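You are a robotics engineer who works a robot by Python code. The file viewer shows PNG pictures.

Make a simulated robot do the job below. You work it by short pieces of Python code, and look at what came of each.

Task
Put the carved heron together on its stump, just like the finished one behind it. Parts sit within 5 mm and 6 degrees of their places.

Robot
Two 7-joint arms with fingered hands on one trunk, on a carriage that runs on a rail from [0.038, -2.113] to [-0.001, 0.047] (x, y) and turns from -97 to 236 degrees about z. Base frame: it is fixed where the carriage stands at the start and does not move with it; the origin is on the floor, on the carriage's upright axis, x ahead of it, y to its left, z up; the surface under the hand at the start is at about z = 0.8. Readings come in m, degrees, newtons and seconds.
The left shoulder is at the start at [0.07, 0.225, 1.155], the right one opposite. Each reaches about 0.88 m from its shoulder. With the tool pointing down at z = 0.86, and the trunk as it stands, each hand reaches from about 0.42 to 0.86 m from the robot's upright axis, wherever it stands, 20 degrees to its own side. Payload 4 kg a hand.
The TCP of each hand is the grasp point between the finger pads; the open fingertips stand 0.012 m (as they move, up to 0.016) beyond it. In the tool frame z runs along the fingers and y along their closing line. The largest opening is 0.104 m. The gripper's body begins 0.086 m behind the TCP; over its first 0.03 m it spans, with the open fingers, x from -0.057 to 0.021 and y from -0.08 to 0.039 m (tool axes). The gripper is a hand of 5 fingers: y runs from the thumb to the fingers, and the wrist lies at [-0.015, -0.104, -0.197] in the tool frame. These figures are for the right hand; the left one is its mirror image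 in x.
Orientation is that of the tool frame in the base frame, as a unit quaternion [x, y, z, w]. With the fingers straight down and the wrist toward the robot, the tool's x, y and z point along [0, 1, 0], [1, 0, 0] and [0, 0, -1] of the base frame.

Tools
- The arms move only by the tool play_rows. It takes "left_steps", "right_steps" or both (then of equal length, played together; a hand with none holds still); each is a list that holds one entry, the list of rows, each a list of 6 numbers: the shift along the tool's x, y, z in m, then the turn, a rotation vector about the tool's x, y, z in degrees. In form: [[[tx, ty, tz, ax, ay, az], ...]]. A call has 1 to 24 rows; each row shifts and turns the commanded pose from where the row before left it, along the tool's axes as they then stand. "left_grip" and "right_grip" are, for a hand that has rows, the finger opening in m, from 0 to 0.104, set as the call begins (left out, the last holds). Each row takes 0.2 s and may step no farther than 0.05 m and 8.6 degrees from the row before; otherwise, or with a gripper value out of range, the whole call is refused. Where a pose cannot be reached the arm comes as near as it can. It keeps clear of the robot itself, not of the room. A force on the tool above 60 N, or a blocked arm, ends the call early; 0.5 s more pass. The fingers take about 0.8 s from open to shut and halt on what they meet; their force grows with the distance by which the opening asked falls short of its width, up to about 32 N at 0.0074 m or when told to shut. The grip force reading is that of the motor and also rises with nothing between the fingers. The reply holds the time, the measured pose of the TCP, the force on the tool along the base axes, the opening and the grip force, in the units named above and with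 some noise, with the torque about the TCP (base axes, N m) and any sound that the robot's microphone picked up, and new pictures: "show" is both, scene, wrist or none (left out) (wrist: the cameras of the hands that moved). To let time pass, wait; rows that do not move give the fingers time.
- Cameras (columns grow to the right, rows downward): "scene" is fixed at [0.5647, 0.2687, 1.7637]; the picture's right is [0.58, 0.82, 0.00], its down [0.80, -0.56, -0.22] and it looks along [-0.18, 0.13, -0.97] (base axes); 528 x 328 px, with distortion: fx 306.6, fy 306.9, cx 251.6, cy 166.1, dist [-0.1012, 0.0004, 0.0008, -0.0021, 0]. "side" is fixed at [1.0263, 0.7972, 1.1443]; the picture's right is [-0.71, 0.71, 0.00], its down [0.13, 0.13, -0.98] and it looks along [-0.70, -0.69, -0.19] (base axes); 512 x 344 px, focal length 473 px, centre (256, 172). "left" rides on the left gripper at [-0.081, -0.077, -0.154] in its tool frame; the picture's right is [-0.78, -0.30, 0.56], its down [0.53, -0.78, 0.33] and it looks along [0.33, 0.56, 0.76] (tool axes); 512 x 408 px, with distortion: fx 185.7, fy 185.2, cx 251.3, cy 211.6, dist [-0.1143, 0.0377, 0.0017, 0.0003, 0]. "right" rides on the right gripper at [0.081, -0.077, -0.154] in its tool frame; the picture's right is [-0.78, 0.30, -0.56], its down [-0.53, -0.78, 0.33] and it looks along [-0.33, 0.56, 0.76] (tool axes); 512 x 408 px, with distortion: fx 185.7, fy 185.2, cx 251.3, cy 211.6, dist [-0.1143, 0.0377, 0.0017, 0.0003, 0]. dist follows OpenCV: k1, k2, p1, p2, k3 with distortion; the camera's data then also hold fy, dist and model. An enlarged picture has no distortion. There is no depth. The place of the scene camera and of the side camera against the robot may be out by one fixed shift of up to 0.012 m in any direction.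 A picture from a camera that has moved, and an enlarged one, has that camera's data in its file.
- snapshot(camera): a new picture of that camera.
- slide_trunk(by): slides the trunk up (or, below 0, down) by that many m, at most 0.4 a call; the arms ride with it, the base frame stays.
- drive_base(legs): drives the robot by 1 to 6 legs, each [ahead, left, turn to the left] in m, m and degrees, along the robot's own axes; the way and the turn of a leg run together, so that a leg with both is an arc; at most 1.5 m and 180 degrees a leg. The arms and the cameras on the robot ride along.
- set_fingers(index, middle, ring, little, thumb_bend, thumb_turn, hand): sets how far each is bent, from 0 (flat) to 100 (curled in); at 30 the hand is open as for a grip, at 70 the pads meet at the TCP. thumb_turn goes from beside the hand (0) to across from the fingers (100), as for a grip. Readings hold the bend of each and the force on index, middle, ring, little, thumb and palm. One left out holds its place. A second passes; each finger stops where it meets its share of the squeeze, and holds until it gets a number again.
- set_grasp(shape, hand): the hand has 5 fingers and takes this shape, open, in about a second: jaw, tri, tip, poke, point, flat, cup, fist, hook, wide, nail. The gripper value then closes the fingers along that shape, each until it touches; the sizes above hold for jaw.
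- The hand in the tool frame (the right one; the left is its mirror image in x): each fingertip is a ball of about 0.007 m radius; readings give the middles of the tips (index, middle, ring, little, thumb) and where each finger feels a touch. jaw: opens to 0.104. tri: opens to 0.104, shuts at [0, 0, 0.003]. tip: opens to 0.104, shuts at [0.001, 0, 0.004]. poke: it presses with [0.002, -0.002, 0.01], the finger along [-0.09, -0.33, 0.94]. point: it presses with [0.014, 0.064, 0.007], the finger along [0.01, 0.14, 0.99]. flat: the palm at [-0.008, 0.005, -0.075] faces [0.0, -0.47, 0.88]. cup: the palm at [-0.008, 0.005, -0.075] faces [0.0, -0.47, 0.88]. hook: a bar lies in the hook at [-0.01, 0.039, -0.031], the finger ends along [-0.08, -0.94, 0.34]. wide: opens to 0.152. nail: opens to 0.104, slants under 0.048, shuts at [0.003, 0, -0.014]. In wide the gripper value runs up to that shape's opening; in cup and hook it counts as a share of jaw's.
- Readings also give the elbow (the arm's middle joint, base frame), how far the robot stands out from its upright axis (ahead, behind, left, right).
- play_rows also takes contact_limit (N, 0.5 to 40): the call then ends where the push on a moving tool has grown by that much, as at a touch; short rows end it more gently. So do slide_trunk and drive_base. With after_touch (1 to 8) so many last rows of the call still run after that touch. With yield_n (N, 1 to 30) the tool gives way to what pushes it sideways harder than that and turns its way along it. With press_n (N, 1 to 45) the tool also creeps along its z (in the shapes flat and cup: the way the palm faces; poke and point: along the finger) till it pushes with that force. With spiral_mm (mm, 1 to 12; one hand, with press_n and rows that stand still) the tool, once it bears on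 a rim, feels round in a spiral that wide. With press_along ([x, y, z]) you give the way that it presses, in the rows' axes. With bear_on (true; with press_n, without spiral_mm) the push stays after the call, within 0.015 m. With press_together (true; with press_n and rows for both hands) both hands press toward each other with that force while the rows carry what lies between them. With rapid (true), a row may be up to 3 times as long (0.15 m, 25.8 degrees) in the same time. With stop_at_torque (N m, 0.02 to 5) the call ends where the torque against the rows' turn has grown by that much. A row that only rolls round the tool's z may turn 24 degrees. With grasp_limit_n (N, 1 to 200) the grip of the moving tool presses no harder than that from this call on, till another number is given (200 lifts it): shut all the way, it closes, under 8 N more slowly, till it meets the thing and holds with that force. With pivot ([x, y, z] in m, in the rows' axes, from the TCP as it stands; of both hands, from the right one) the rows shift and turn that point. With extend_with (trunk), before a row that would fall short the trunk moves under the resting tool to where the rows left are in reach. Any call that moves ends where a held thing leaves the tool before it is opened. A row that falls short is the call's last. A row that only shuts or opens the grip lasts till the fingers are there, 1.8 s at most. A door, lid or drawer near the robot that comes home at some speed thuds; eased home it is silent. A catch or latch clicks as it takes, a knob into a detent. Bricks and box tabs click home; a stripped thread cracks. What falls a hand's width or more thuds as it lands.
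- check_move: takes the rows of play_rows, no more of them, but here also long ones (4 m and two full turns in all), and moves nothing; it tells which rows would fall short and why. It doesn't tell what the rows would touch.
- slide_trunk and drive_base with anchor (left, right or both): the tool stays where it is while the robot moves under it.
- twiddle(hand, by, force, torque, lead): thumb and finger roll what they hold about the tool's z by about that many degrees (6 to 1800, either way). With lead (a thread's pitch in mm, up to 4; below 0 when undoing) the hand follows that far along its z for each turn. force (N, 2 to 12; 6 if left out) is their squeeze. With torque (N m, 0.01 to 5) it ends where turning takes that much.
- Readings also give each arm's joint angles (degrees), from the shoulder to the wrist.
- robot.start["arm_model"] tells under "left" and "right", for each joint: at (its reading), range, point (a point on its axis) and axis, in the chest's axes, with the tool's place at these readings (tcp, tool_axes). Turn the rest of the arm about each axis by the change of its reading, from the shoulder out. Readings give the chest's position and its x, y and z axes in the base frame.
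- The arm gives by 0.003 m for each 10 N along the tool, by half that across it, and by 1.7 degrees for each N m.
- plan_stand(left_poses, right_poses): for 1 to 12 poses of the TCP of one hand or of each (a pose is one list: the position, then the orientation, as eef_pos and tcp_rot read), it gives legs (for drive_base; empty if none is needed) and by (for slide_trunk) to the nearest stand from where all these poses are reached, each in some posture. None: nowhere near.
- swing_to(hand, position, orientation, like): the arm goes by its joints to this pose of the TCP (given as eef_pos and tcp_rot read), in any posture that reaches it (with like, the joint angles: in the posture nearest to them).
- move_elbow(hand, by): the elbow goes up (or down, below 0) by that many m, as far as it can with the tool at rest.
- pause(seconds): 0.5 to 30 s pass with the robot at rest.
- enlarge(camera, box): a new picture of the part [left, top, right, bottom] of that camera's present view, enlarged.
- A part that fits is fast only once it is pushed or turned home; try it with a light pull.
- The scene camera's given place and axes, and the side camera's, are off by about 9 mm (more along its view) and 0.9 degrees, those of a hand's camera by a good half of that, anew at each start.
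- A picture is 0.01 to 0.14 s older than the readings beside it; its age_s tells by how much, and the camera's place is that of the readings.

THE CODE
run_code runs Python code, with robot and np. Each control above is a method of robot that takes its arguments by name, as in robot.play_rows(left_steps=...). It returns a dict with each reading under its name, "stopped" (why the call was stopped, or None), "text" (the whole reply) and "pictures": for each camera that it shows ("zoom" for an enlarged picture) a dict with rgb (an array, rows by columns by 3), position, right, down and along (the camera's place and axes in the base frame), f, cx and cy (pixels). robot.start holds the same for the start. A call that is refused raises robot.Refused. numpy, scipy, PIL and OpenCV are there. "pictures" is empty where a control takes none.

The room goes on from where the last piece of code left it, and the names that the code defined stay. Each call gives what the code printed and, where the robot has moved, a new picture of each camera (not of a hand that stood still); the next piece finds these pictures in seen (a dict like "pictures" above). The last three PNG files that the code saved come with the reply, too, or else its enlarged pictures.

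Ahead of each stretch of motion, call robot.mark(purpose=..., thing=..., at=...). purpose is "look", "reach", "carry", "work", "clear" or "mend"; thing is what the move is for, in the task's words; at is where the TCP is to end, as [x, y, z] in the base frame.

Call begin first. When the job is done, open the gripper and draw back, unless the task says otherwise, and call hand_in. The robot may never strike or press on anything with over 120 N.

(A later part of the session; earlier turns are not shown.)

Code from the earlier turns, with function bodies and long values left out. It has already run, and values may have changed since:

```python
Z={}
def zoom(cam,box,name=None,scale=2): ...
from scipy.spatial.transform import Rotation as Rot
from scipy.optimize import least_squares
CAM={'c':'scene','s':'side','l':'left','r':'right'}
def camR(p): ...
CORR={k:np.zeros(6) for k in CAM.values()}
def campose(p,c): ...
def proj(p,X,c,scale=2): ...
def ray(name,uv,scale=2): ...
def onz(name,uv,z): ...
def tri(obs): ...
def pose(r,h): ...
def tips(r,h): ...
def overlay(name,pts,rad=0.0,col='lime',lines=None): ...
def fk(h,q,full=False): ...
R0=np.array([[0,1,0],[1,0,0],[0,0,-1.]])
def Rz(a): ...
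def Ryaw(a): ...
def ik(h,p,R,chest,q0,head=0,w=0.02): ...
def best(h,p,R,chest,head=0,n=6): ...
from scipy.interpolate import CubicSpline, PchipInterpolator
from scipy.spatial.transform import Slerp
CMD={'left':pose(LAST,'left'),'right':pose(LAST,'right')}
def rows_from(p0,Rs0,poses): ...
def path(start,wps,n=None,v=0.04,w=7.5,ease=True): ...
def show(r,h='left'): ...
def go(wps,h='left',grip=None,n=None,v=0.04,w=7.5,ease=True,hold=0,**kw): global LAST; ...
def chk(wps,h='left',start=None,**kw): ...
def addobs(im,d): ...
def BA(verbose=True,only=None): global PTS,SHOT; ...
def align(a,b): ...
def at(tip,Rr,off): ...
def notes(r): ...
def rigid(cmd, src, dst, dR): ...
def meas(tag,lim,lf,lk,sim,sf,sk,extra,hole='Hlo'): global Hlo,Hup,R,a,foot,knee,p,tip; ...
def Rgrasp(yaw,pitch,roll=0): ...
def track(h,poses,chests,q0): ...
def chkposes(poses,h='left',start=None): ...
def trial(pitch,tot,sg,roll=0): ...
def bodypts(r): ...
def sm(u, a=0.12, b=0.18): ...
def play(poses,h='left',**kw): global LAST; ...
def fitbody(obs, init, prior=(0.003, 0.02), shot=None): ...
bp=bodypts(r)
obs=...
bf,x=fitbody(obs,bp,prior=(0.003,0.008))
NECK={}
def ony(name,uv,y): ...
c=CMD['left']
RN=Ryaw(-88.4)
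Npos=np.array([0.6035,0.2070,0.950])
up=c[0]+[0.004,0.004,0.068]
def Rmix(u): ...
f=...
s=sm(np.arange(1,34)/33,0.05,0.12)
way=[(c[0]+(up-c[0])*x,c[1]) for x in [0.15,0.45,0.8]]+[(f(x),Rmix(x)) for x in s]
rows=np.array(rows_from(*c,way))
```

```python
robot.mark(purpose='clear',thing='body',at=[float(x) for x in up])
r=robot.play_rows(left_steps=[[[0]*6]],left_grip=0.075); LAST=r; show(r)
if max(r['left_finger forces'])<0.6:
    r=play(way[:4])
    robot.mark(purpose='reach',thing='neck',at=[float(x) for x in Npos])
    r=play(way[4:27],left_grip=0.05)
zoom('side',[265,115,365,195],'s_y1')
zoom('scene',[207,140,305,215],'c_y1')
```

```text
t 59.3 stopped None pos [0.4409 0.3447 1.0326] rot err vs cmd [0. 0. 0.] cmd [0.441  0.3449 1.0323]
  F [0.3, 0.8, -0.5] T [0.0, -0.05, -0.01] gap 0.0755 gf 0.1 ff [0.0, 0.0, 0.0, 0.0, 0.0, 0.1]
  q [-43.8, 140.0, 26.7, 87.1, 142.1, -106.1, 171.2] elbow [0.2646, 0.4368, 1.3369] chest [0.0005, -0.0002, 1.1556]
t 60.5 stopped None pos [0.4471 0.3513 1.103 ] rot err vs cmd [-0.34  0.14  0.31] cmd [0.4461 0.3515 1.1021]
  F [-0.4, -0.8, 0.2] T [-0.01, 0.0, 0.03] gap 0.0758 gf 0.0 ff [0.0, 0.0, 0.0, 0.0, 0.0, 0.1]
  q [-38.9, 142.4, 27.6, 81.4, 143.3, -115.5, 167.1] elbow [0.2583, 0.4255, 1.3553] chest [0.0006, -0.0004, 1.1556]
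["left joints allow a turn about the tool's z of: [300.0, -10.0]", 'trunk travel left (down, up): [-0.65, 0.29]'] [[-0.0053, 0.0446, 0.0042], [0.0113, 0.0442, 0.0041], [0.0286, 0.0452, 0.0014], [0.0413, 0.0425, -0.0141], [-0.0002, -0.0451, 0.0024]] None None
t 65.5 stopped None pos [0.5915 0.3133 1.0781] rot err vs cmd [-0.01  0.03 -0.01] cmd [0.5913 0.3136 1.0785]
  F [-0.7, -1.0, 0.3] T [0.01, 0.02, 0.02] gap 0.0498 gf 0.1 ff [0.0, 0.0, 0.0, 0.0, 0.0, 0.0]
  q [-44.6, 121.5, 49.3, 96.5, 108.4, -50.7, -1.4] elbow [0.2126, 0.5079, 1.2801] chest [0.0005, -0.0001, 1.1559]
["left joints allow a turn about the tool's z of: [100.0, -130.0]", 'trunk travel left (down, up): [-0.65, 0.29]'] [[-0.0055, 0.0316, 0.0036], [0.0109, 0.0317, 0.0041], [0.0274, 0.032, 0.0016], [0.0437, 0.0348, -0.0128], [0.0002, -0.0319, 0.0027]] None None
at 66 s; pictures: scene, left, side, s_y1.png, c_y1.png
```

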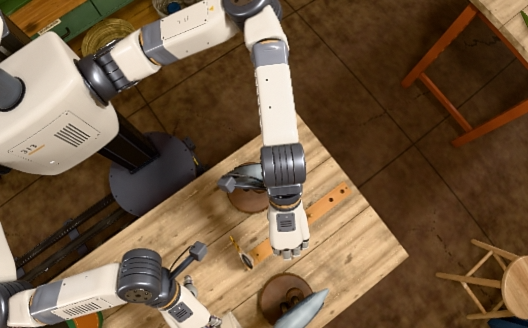

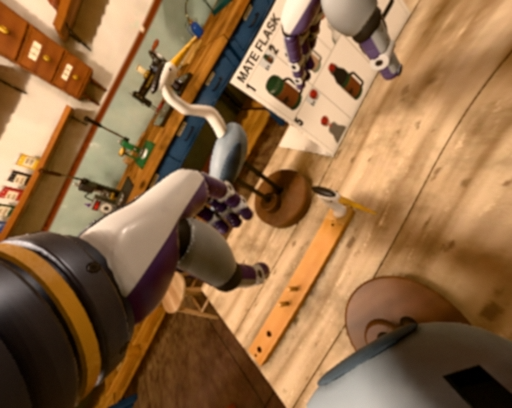

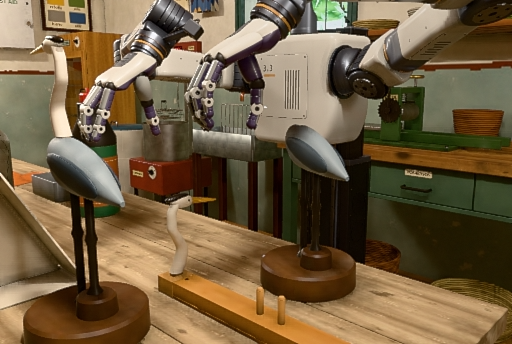

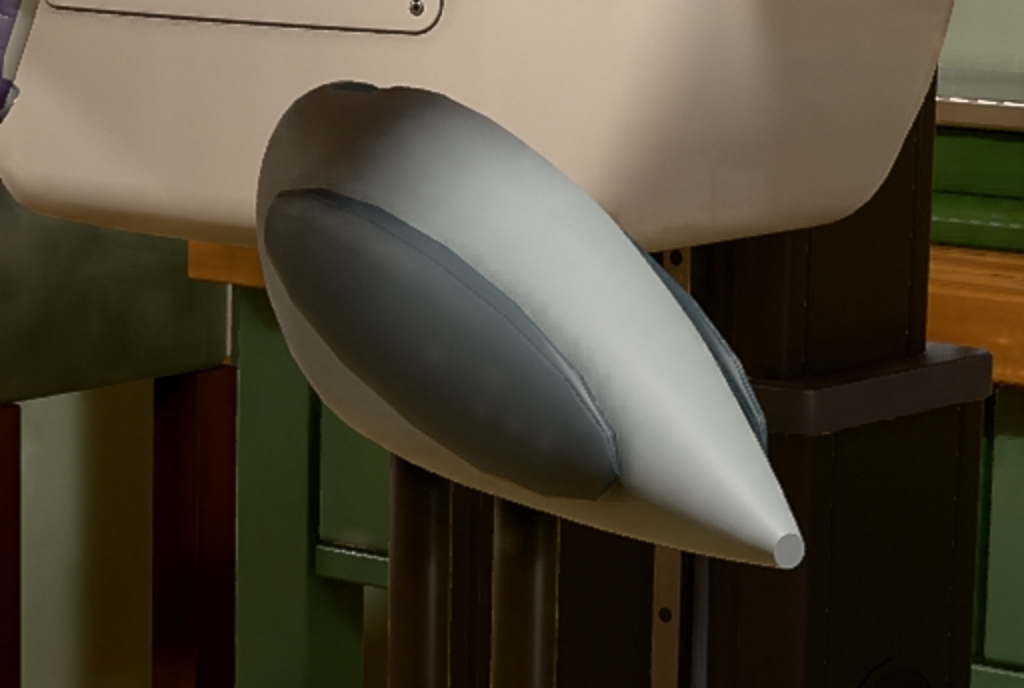

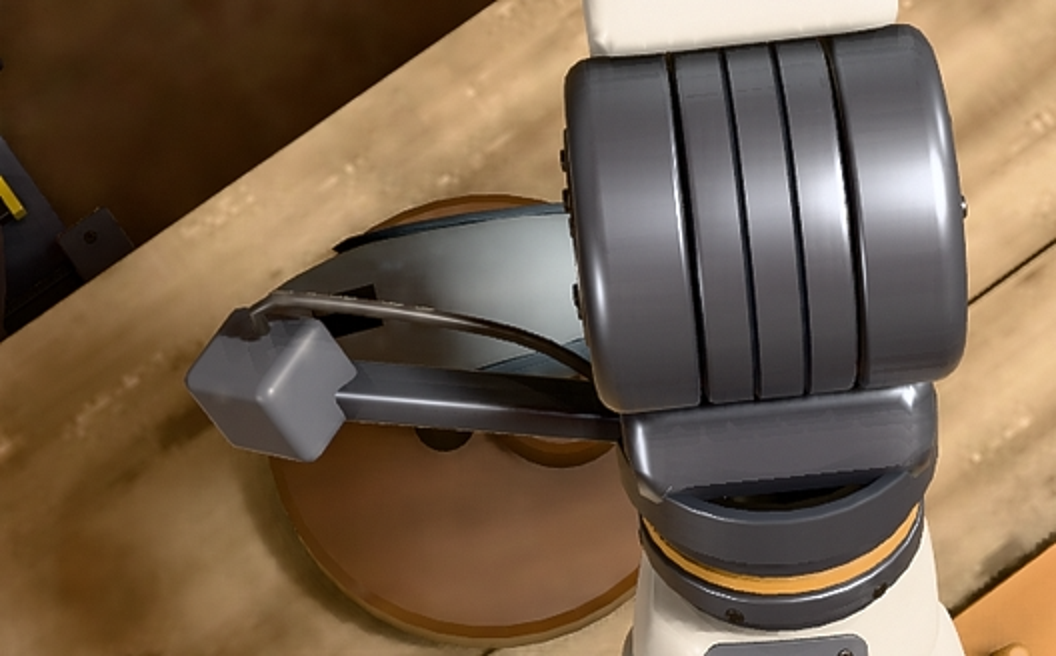

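```python
print('tail z',ray('s_y1',(789,551))[0]+ray('s_y1',(789,551))[1]*np.linalg.norm(np.array([0.4737,0.434,1.0])-ray('s_y1',(789,551))[0]))
r=play(way[27:])
T=tips(r,'left'); print(T)
zoom('left',[215,185,345,290],'l_z1'); overlay('l_z1',list(NECK.values()))
zoom('side',[135,150,235,225],'s_z1'); overlay('s_z1',list(T),0.007)
zoom('scene',[207,140,305,215],'c_z1')
```

```text
tail z [0.4744 0.4336 0.9983]
t 67.8 stopped None pos [0.6027 0.2059 0.989 ] rot err vs cmd [-0.34 -0.   -0.22] cmd [0.6035 0.207  0.99  ]
  F [0.1, 0.2, 0.5] T [-0.03, -0.03, 0.0] gap 0.0499 gf 0.0 ff [0.0, 0.1, 0.0, 0.0, 0.0, 0.0]
  q [-67.0, 140.2, 54.6, 73.5, 150.4, -63.3, -76.4] elbow [0.3257, 0.4322, 1.2517] chest [-0.0006, -0.0, 1.156]
["left joints allow a turn about the tool's z of: [10.0, -50.0]", 'trunk travel left (down, up): [-0.65, 0.29]'] [[-0.0055, 0.0316, 0.0036], [0.0109, 0.0317, 0.0041], [0.0274, 0.032, 0.0016], [0.0437, 0.0348, -0.0128], [0.0002, -0.0319, 0.0027]] None None
[[0.598  0.1742 0.9856]
 [0.6144 0.1744 0.9851]
 [0.6309 0.1746 0.9876]
 [0.6472 0.1722 1.002 ]
 [0.6021 0.2378 0.9861]]
at 68 s; pictures: scene, left, side, l_z1.png, s_z1.png, c_z1.png
```

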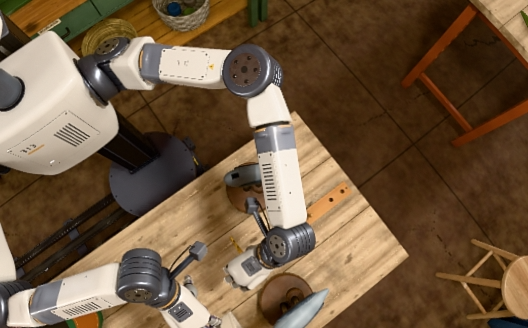

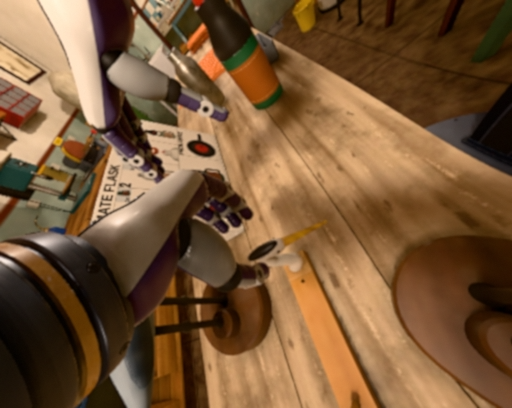

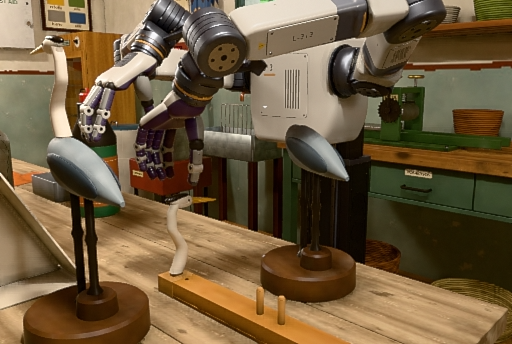

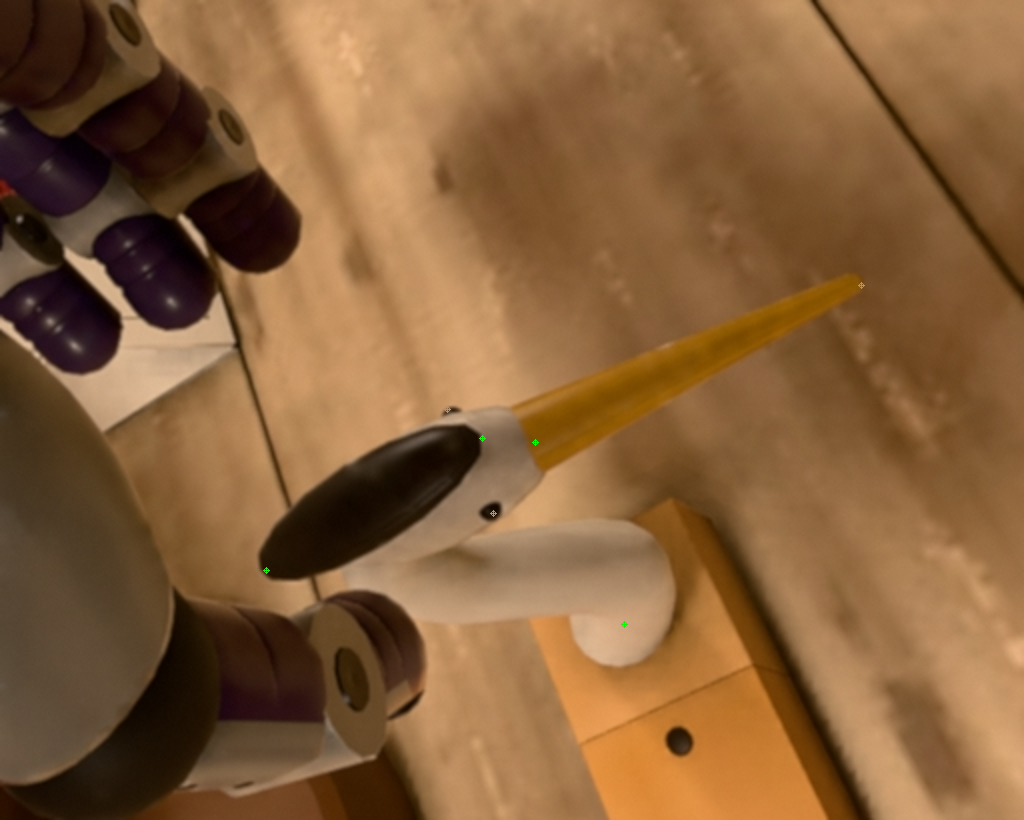

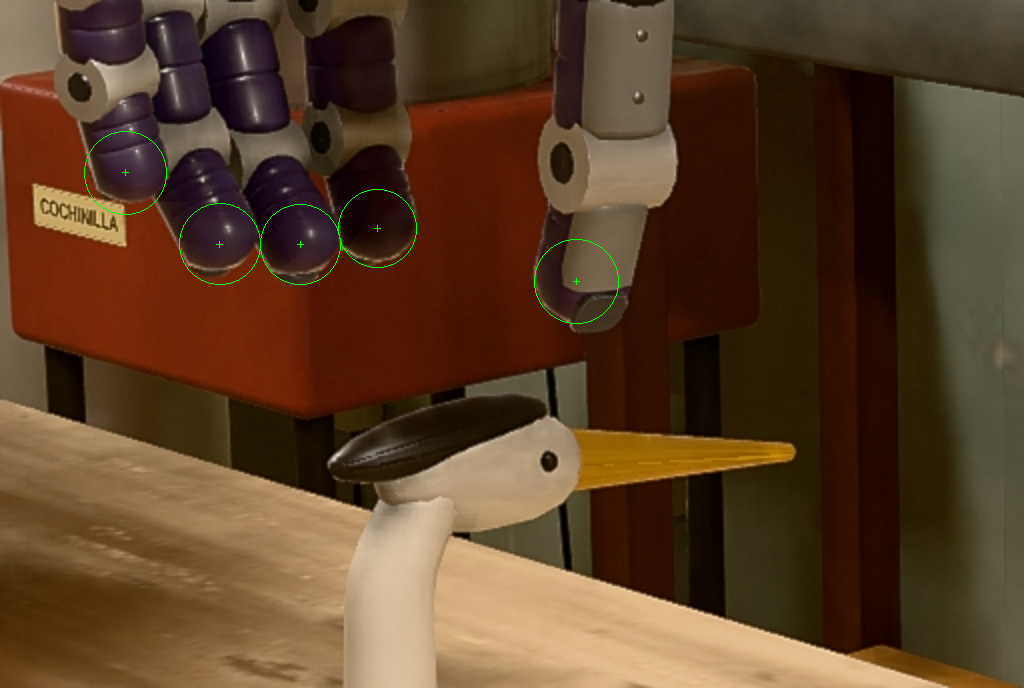

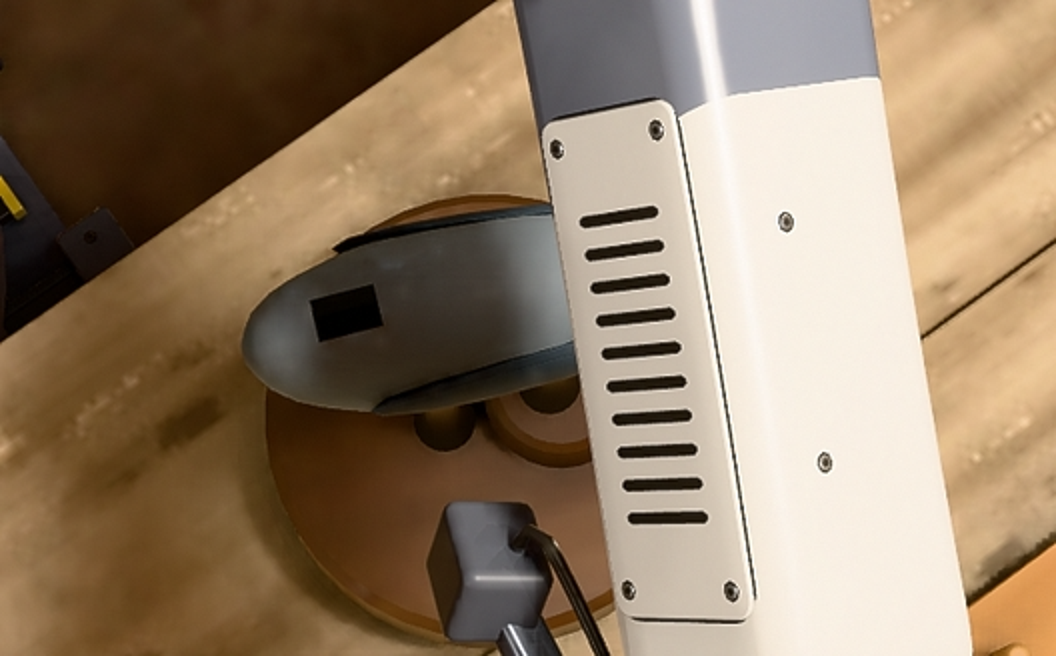

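```python
zoom('scene',[215,160,255,190],'c_z2')
tgt=Npos+[0.0005,0.0008,0.0]
_=chk([(tgt,RN)],n=4)
r=go([(tgt,RN)],n=4,grip=0.04); notes(r)
print(tips(r,'left'))
if not r['stopped'] and max(r['left_finger forces'])<0.5 and np.linalg.norm(pose(r,'left')[0]-tgt)<0.003:
    r=robot.play_rows(left_steps=[[[0]*6]*2],left_grip=0.0,grasp_limit_n=11); LAST=r; show(r); notes(r); print(r['left_bend'])
zoom('left',[215,185,345,290],'l_A1'); overlay('l_A1',list(NECK.values()))
zoom('side',[135,170,235,290],'s_A1')
```

```text
4 every row is in reach
left fingertips at the last pose, as now bent (base frame): [[0.598, 0.175, 0.947], [0.615, 0.176, 0.947], [0.632, 0.176, 0.95], [0.647, 0.174, 0.964], [0.602, 0.239, 0.948]]
t 68.9 stopped None pos [0.603  0.2075 0.9512] rot err vs cmd [-0.34 -0.   -0.22] cmd [0.604  0.2078 0.95  ]
  F [0.9, -0.5, -0.2] T [0.02, -0.01, 0.03] gap 0.0402 gf 0.1 ff [0.0, 0.0, 0.0, 0.0, 0.0, 0.0]
  q [-67.0, 142.5, 46.9, 73.6, 156.9, -58.4, -82.6] elbow [0.3317, 0.42, 1.2504] chest [-0.0003, -0.0001, 1.1548]
["left joints allow a turn about the tool's z of: [0.0, -50.0]", 'trunk travel left (down, up): [-0.65, 0.29]'] [[-0.0057, 0.0274, 0.0034], [0.0114, 0.0269, 0.0038], [0.0278, 0.0282, 0.0011], [0.0431, 0.0299, -0.0118], [0.0, -0.0281, 0.0021]] None None
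[[0.598  0.18   0.948 ]
 [0.615  0.1809 0.9476]
 [0.6315 0.18   0.9503]
 [0.6468 0.1787 0.9632]
 [0.6023 0.2356 0.9489]]
t 70.7 stopped None pos [0.6029 0.2075 0.9508] rot err vs cmd [-0.34 -0.   -0.22] cmd [0.604  0.2078 0.95  ]
  F [-0.4, 0.0, 1.1] T [0.0, -0.01, 0.01] gap 0.0106 gf 11.6 ff [7.0, 2.9, 0.0, 0.1, 9.5, 0.0]
  q [-67.1, 142.5, 46.9, 73.7, 156.9, -58.4, -82.6] elbow [0.3338, 0.42, 1.2521] chest [-0.0003, -0.0002, 1.1548]
["left joints allow a turn about the tool's z of: [0.0, -50.0]", 'trunk travel left (down, up): [-0.65, 0.29]'] [[-0.0062, 0.0129, 0.0032], [0.0108, 0.0111, 0.0038], [0.0276, 0.0054, 0.0002], [0.0431, 0.009, -0.0123], [-0.0001, -0.0152, 0.0025]] [[-0.0049, 0.0083, 0.0038], [0.0085, 0.0061, 0.0038], None, None, [-0.0011, -0.0097, 0.0019]] [0.0, -0.02, 0.17]
[65.0, 67.0, 71.0, 71.0, 65.0, 100.0]
at 71 s; pictures: scene, left, side, c_z2.png, l_A1.png, s_A1.png
```

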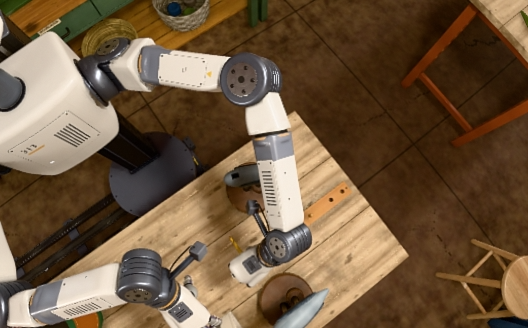

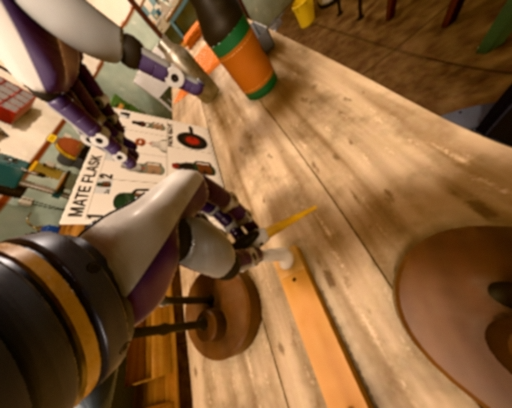

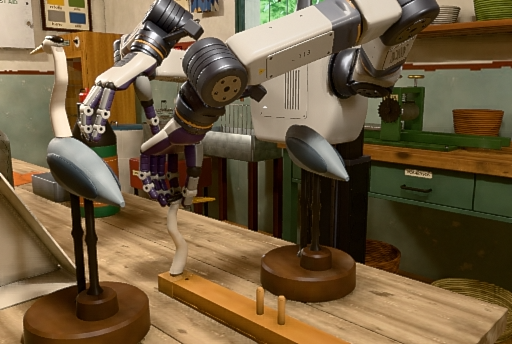

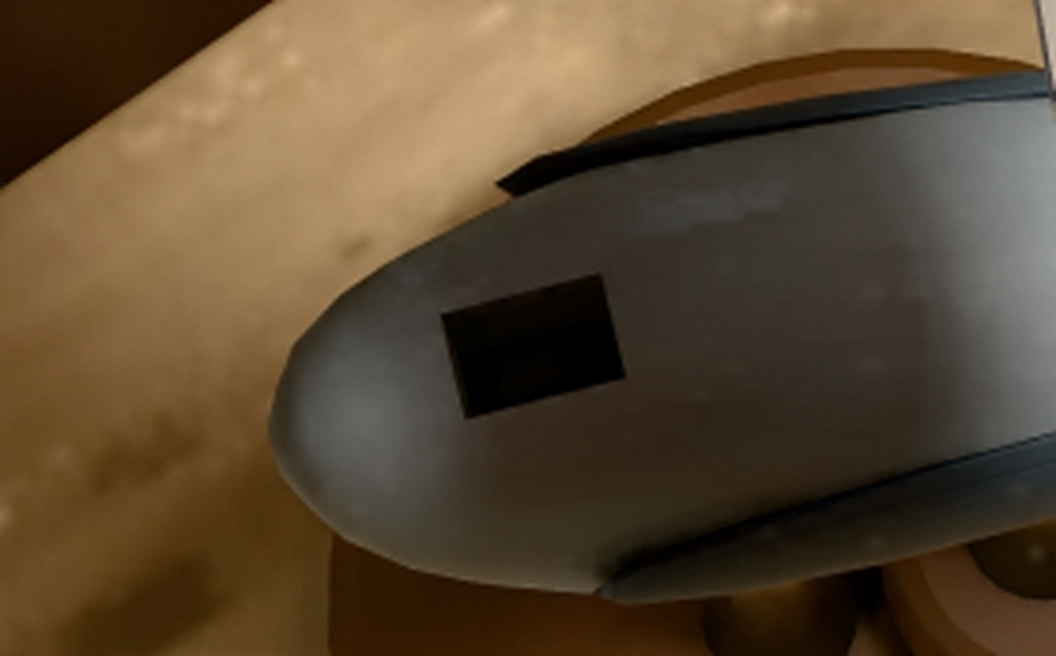

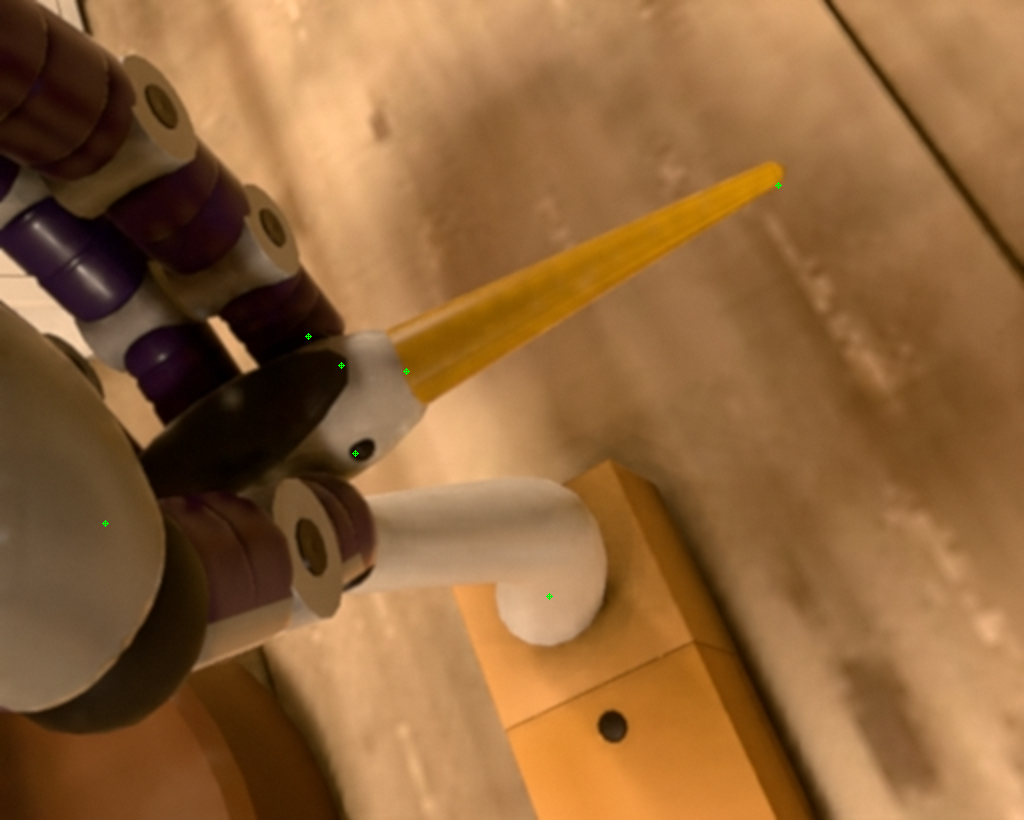

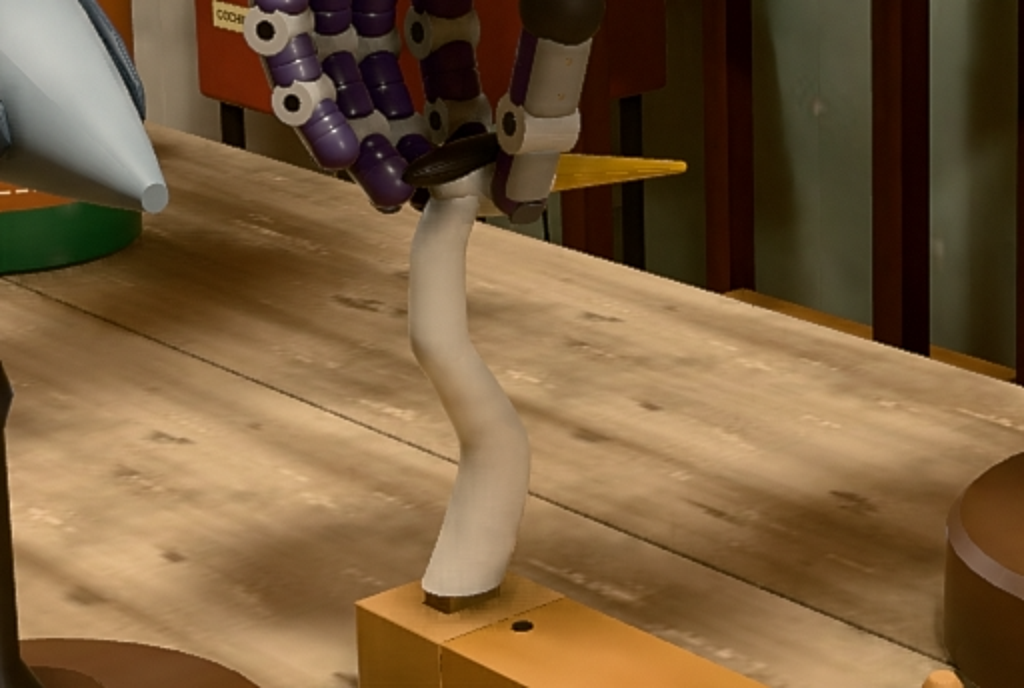

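```python
pN,RNm=pose(LAST,'left')
c=CMD['left']
robot.mark(purpose='carry',thing='neck',at=[0.421,0.287,1.188])
r=go([(c[0]+[0,0,0.04],c[1])],n=5); notes(r)
zoom('left',[215,185,345,290],'l_B1')
zoom('side',[135,150,235,285],'s_B1')
zoom('side',[155,235,205,282],'s_B2')
```

```text
t 72.2 stopped None pos [0.6027 0.2083 0.9898] rot err vs cmd [-0.34 -0.   -0.22] cmd [0.604  0.2078 0.99  ]
  F [0.1, 0.1, -0.8] T [0.02, 0.01, -0.03] gap 0.0095 gf 11.3 ff [7.6, 3.0, 0.0, 0.1, 9.9, 0.0]
  q [-65.8, 140.8, 52.3, 73.2, 152.4, -63.0, -77.7] elbow [0.3258, 0.4278, 1.2565] chest [0.0007, -0.0004, 1.1559]
["left joints allow a turn about the tool's z of: [10.0, -50.0]", 'trunk travel left (down, up): [-0.65, 0.29]'] [[-0.0052, 0.0134, 0.0031], [0.0107, 0.0101, 0.0038], [0.0276, 0.0054, 0.0002], [0.0431, 0.009, -0.0123], [-0.0001, -0.0152, 0.0025]] [[-0.0048, 0.0092, 0.0041], [0.0092, 0.0057, 0.0043], None, None, [-0.0014, -0.0099, 0.0021]] None
at 72 s; pictures: scene, left, side, l_B1.png, s_B1.png, s_B2.png
```

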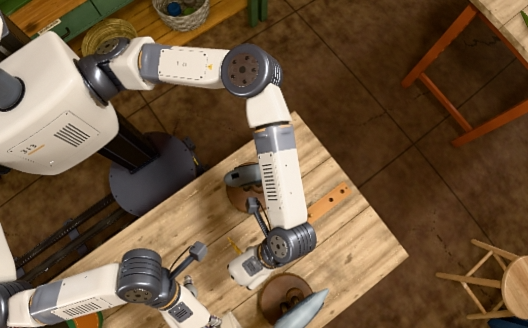

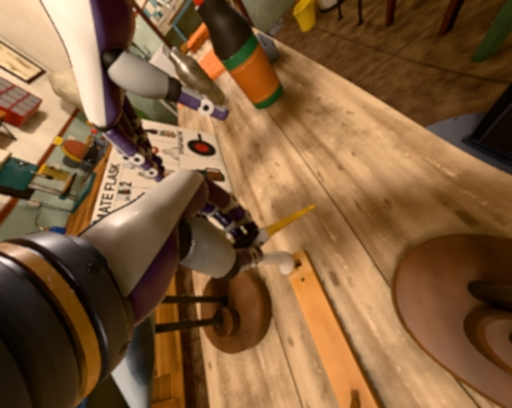

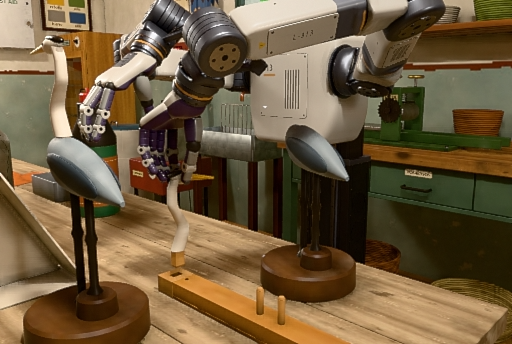

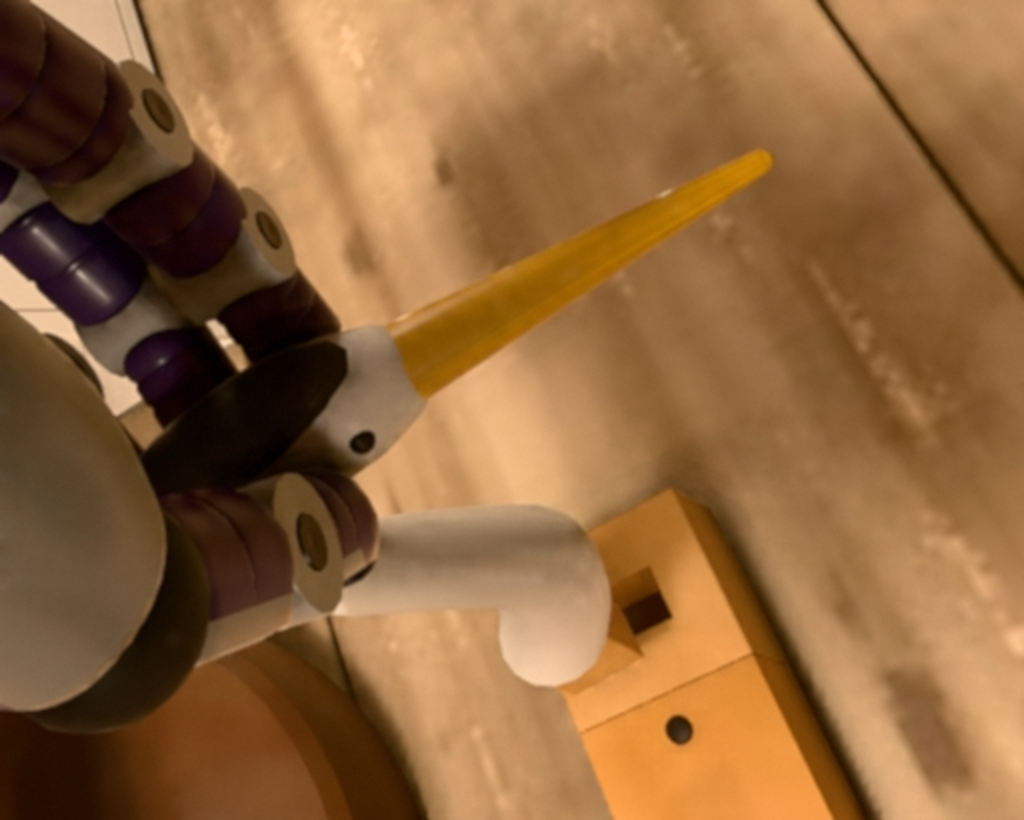

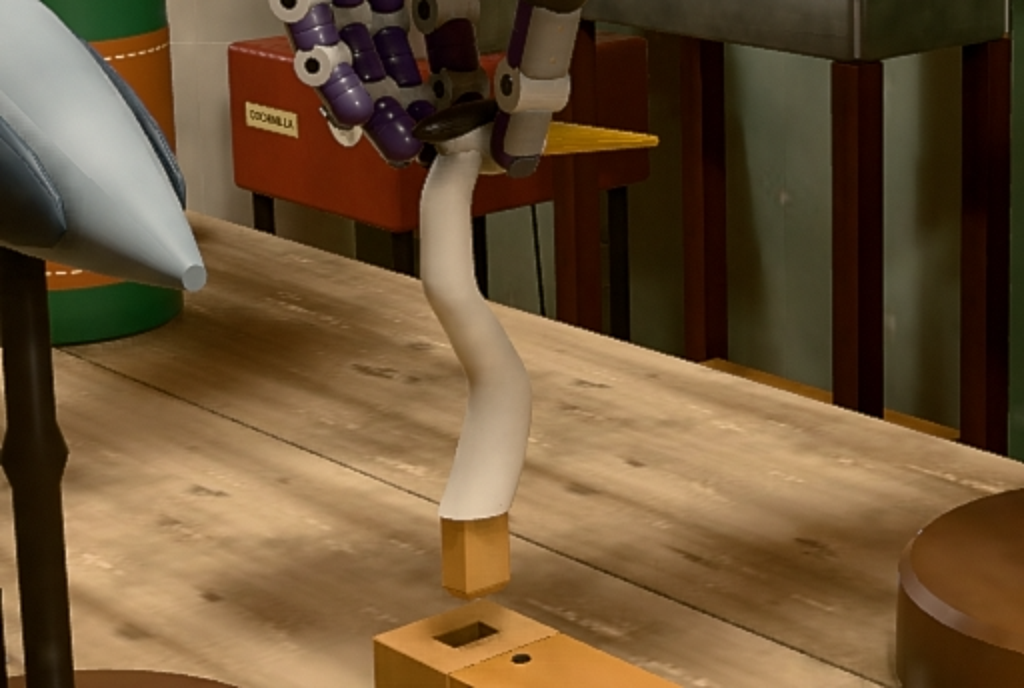

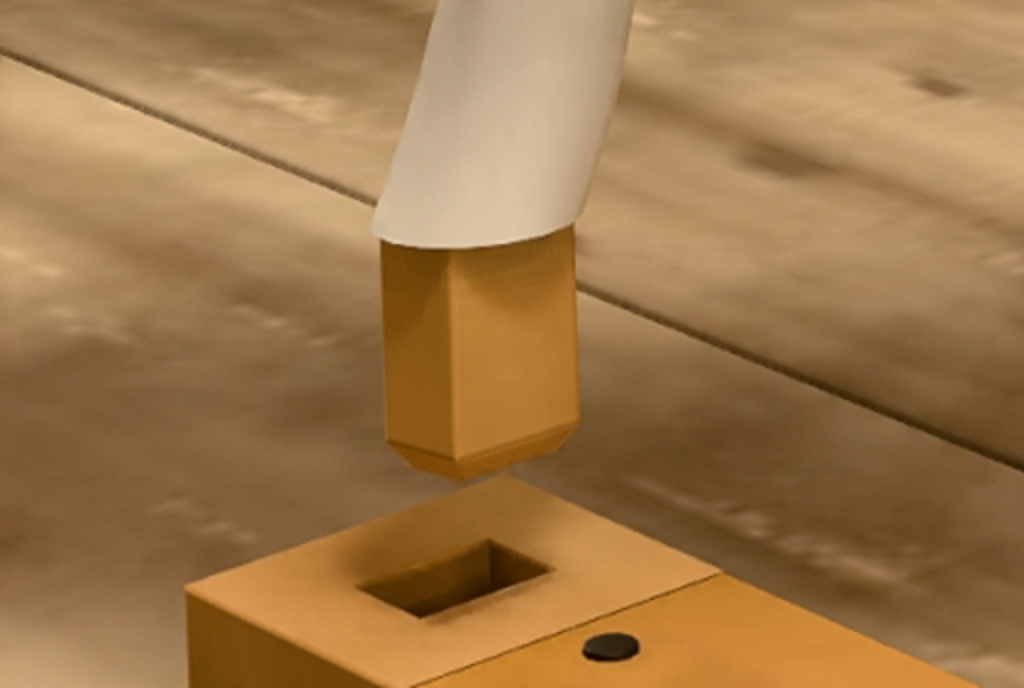

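```python
rs=[onz('s_B2',uv,0.8277) for uv in [(358,588),(418,618),(554,569),(490,539)]]
print('rack socket',np.array(rs),np.mean(rs,0))
cF=tri({'s_B2':(580,419),'l_B1':(641,656)}); cR=tri({'s_B2':(456,459),'l_B1':(562,693)}); print(cF,cR,np.linalg.norm(cF-cR))
sc=np.mean(rs,0); hN=np.radians(181.6); ex=np.array([np.cos(hN),np.sin(hN),0]); ey=np.array([-ex[1],ex[0],0]); ez=np.array([0,0,1.])
zc=-0.0195
NK=dict(NECK)
NK.update(tFP=sc+ex*0.0083-ey*0.0053+ez*zc,tRP=sc-ex*0.0083-ey*0.0053+ez*zc,tRM=sc-ex*0.0083+ey*0.0053+ez*zc,tFM=sc+ex*0.0083+ey*0.0053+ez*zc,tip=sc+ez*(zc-0.003),seat=sc.copy())
def fitrig(obs,init,prior=(0.004,0.08),piv='seat',extra=None):
    c0=init[piv]; ims=sorted({im for im,k in obs if im[0]=='l'})
    def P(x,k): return c0+x[:3]+Rot.from_rotvec(x[3:6]).as_matrix()@(init[k]-c0)
    def res(x):
        o=[]
        def cc(im): return CORR[CAM[im[0]]]+(x[6:12] if im[0]=='l' else 0)
        for (im,k),uv in obs.items(): o.append((proj(Z[im],P(x,k),cc(im))-np.array(uv))/2)
        for (im,X,uv) in (extra or []): o.append((proj(Z[im],X,cc(im))-np.array(uv))/2)
        return np.concatenate(o+[x[:3]/prior[0],x[3:6]/prior[1],x[6:9]/0.0008,x[9:12]/0.002])
    s_=least_squares(res,np.zeros(12),x_scale=0.01,loss='soft_l1',f_scale=2)
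    print('shift',s_.x[:3]*1000,'turn',np.degrees(s_.x[3:6]),'res',np.round(res(s_.x)[:-12]*2).astype(int))
    return {k:P(s_.x,k) for k in init},Rot.from_rotvec(s_.x[3:6]).as_matrix()
init={k:v+[0,0,0.04] for k,v in NK.items()}
obs={('l_B1','beak'):(768,158),('l_B1','eyeP'):(362,442),('l_B1','capF'):(345,355),('l_B1','tFP'):(641,656),('l_B1','tRP'):(562,693),
     ('s_B1','beak'):(657,141),('s_B1','capR'):(413,132),('s_B2','tFP'):(580,419),('s_B2','tRP'):(456,459),('s_B2','tRM'):(386,442)}
nf,dRn=fitrig(obs,init,prior=(0.01,0.1),extra=[('l_B1',PTS['screw'],(679,730))])
p,R=pose(LAST,'left'); NT={k:R.T@(v-p) for k,v in nf.items()}; RNT=R.T@dRn   # neck (as in the rack) in the tool
print(NT['tip'],NT['seat'])
# socket on the body
obsb={('c_z2','sockA'):(466,419),('c_z2','sockB'):(441,314),('c_z2','sockC'):(601,273),('c_z2','sockD'):(626,377),('s_y1','tail'):(789,551)}
bf2,x=fitbody(obsb,{k:v-[0,0,0.003] for k,v in bf.items()},prior=(0.002,0.015))
SO=np.mean([bf2[k] for k in ['sockA','sockB','sockC','sockD']],0); fw=(bf2['sockA']+bf2['sockB'])/2-bf2['tail']
print('socket',SO,'heading',np.degrees(np.arctan2(fw[1],fw[0]))%360,bf2['h1'],bf2['h2'],bf2['tail'])
```

```text
rack socket [[0.6255 0.2013 0.8277]
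 [0.6255 0.2127 0.8277]
 [0.6071 0.2124 0.8277]
 [0.6071 0.2005 0.8277]] [0.6163 0.2067 0.8277]
[0.6102 0.2223 0.8492] [0.6284 0.2235 0.8505] 0.018302337422389323
shift [ 3.2645 10.3053  1.1894] turn [ 3.2352 -1.8918  4.7374] res [ 0  1 -2  1  0 -3 -2 -1 12  1  1 -2  4 -2 -9  1  0  1  4  0  0  1]
[ 0.0178 -0.0105  0.1433] [ 0.0171 -0.0091  0.1209]
shift [ 0.382  -0.6095 -0.1821] turn [-0.5745  0.1542 -0.7811] res [ 0.4 -1.1  1.   0.6 -1.   1.8 -0.5 -1.2  0.3 -0.2  0.4 -0.6 -0.2 -1.3  0.4 -1.8]
socket [0.4261 0.3024 1.0629] heading 249.52026093108526 [0.4324 0.3216 0.9941] [0.4459 0.3572 0.994 ] [0.4754 0.4344 0.9986]
at 72 s; pictures: none, as the robot has not moved
```

```python
addobs('l_B1',{'rsFM':(650,566),'rsFP':(671,617),'screw':(679,730)}); addobs('s_B2',{'rsFM':(490,539),'rsFP':(554,569),'screw':(611,646),'rackC':(185,587)})
addobs('l_B1',{'rackD':(673,488)})
addobs('l_z1',{'screw':(679,741),'rackD':(674,497),'beak':(858,281),'eyeR':(490,511),'capR':(263,570),'capF':(481,437)})
addobs('s_z1',{'beak':(793,452),'eyeR':(548,461),'capR':(330,468)})
addobs('c_neck',{'beak':(324,114),'eyeR':(543,362),'capR':(623,569),'capF':(490,367),'screw':(700,373)}); addobs('r_neck',{'capF':(550,382)})
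BA(only=['rsFM','rsFP','screw','beak','eyeR','capR','capF','rackC','rackD'])
zr=(PTS['rsFM'][2]+PTS['rsFP'][2])/2
rs=np.array([onz('s_B2',uv,zr) for uv in [(358,588),(418,618),(554,569),(490,539)]]); print(rs,rs.mean(0))
sc=rs.mean(0)
NK=dict(beak=PTS['beak'],eyeP=PTS['eyeR'],capR=PTS['capR'],capF=PTS['capF'])
hx,hy=0.0088,0.0054
NK.update(tFP=sc+ex*hx-ey*hy+ez*zc,tRP=sc-ex*hx-ey*hy+ez*zc,tRM=sc-ex*hx+ey*hy+ez*zc,tFM=sc+ex*hx+ey*hy+ez*zc,tip=sc+ez*(zc-0.003),seat=sc.copy())
init={k:v+[0,0,0.04] for k,v in NK.items()}
nf,dRn=fitrig(obs,init,prior=(0.01,0.1),extra=[('l_B1',PTS['screw'],(679,730)),('l_B1',PTS['rackD'],(673,488))])
NT={k:R.T@(v-p) for k,v in nf.items()}; RNT=R.T@dRn
bf2,x=fitbody(obsb,{k:v-[0,0,0.003] for k,v in bf.items()},prior=(0.002,0.015))
SO=np.mean([bf2[k] for k in ['sockA','sockB','sockC','sockD']],0); print(SO)
Rneck=Rz(249.5-181.6); Rt=Rneck@RNT.T
pt=SO-Rt@NT['seat']; print('final tcp',pt,Rot.from_matrix(Rt@R0.T).as_euler('zyx',degrees=True))
c=CMD['left']
sl=Slerp([0,1],Rot.from_matrix([c[1],Rt]))
f=PchipInterpolator([0,0.25,0.55,0.8,1],np.array([c[0],[0.595,0.265,1.06],[0.555,0.30,1.19],[0.475,0.298,1.245],pt+[0,0,0.037]]))
s=sm(np.arange(1,17)/16)
way=[(f(x),sl(x).as_matrix()) for x in s]
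rows=np.array(rows_from(*c,way)); print(len(rows),np.linalg.norm(rows[:,:3],axis=1).max(),np.linalg.norm(rows[:,3:],axis=1).max())
_=chkposes(way+[(pt,Rt),(pt+[0,0,0.05],Rt)])
```

```text
scene [  1.4602   8.0202 -14.2905] [ 0.2387 -1.2116 -0.5275]
side [  5.481    9.0424 -12.3259] [-0.1413 -0.3506  0.0894]
left [ 2.0603  5.8921 -2.7902] [ 0.2565 -0.2187 -0.4655]
right [ 2.0498  1.1916 12.5612] [ 0.2261 -0.7037 -0.54  ]
beak [0.5298 0.2058 0.938 ] sd [0.3 0.3 0.5] {'c_model': (-2, -1), 'r_neck': (-1, 1), 'l_model': (0, 1), 's_neck': (-2, 0), 'l_z1': (0, 1), 's_z1': (-2, -1), 'c_neck': (1, 0)}
screw [0.616  0.2352 0.8285] sd [0.4 0.4 0.5] {'c_model': (-1, 0), 's_neck': (-1, 0), 'l_model': (0, 0), 'l_B1': (-1, 1), 's_B2': (0, 0), 'l_z1': (1, 0), 'c_neck': (-1, 0)}
rackC [0.6389 0.188  0.8279] sd [0.5 0.6 0.6] {'c_model': (0, 0), 'r_neck': (1, 0), 's_neck': (-1, -1), 's_B2': (1, 1)}
rackD [0.5945 0.1867 0.8275] sd [0.5 0.5 1.3] {'r_neck': (0, -4), 'l_model': (3, 1), 'l_B1': (0, 0), 'l_z1': (1, 0)}
eyeR [0.5924 0.2155 0.9494] sd [0.3 0.3 0.5] {'s_neck': (0, 0), 'l_model': (-1, 0), 'r_neck': (1, 1), 'l_z1': (1, 1), 's_z1': (1, -1), 'c_neck': (1, 0)}
rsFM [0.6071 0.2006 0.8278] sd [0.5 0.6 0.6] {'l_B1': (0, 0), 's_B2': (0, 0)}
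rsFP [0.6073 0.2128 0.828 ] sd [0.5 0.6 0.6] {'l_B1': (0, 0), 's_B2': (0, 0)}
capR [0.6317 0.2075 0.9537] sd [0.4 0.5 0.5] {'l_z1': (-1, -3), 's_z1': (1, 1), 'c_neck': (3, 0)}
capF [0.5875 0.2066 0.9551] sd [0.4 0.4 0.8] {'l_z1': (0, 1), 'c_neck': (-1, 3), 'r_neck': (-1, 1)}
[[0.6255 0.2016 0.8279]
 [0.6256 0.213  0.8279]
 [0.6071 0.2127 0.8279]
 [0.6072 0.2007 0.8279]] [0.6164 0.207  0.8279]
shift [2.7865 9.919  0.9857] turn [ 3.3668 -1.7474  4.34  ] res [ 1  0 -2  0  0 -1  0 -1  9  2  1 -2  2 -3 -3 -1 -2  2  2  0 -2  1 -1  0]
shift [ 0.5786 -0.6073 -0.191 ] turn [-0.5239  0.242  -0.6908] res [ 0.5 -1.1  1.1  0.7 -1.1  1.8 -0.6 -1.3  0.3 -0.2  0.6 -0.6 -0.2 -1.2  0.6 -1.6]
[0.4264 0.3024 1.0629]
final tcp [0.4218 0.2901 1.1845] [-25.1342  -2.6587  -3.1277]
16 0.03825160067551344 4.627103777550232
18 every row is in reach
left fingertips at the last pose, as now bent (base frame): [[0.431, 0.28, 1.232], [0.435, 0.296, 1.231], [0.437, 0.313, 1.234], [0.446, 0.326, 1.246], [0.407, 0.296, 1.231]]
at 72 s; pictures: scene, side
```

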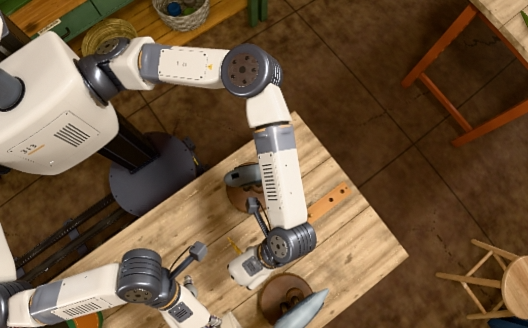

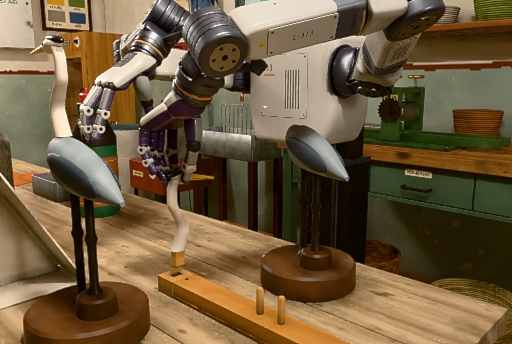

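```python
r=play(way)
p,R=pose(r,'left'); npred={k:p+R@v for k,v in NT.items()}
socks=[bf2[k] for k in ['sockA','sockB','sockC','sockD']]
zoom('left',[215,185,345,290],'l_C1'); overlay('l_C1',list(npred.values())+socks)
zoom('side',[255,25,345,140],'s_C1'); overlay('s_C1',list(npred.values())+socks)
zoom('side',[277,100,327,135],'s_C2')
```

```text
t 75.8 stopped None pos [0.422  0.2908 1.2207] rot err vs cmd [ 0.08 -0.24 -0.19] cmd [0.4218 0.2901 1.2215]
  F [-0.8, 0.3, -0.6] T [0.03, 0.03, -0.01] gap 0.0099 gf 11.1 ff [7.9, 2.6, 0.0, 0.0, 9.4, 0.0]
  q [4.1, 113.7, 30.6, 116.1, 120.7, -67.0, 13.5] elbow [0.0751, 0.5317, 1.3044] chest [-0.0013, 0.0006, 1.1562]
["left joints allow a turn about the tool's z of: [130.0, -130.0]", 'trunk travel left (down, up): [-0.65, 0.29]'] [[-0.0064, 0.0121, 0.0041], [0.0096, 0.0093, 0.0042], [0.0276, 0.0054, 0.0002], [0.0431, 0.009, -0.0123], [-0.0001, -0.0152, 0.0025]] [[-0.0048, 0.0076, 0.0031], [0.0093, 0.0045, 0.0048], None, None, [-0.0007, -0.0101, 0.002]] None
at 76 s; pictures: scene, left, side, l_C1.png, s_C1.png, s_C2.png
```

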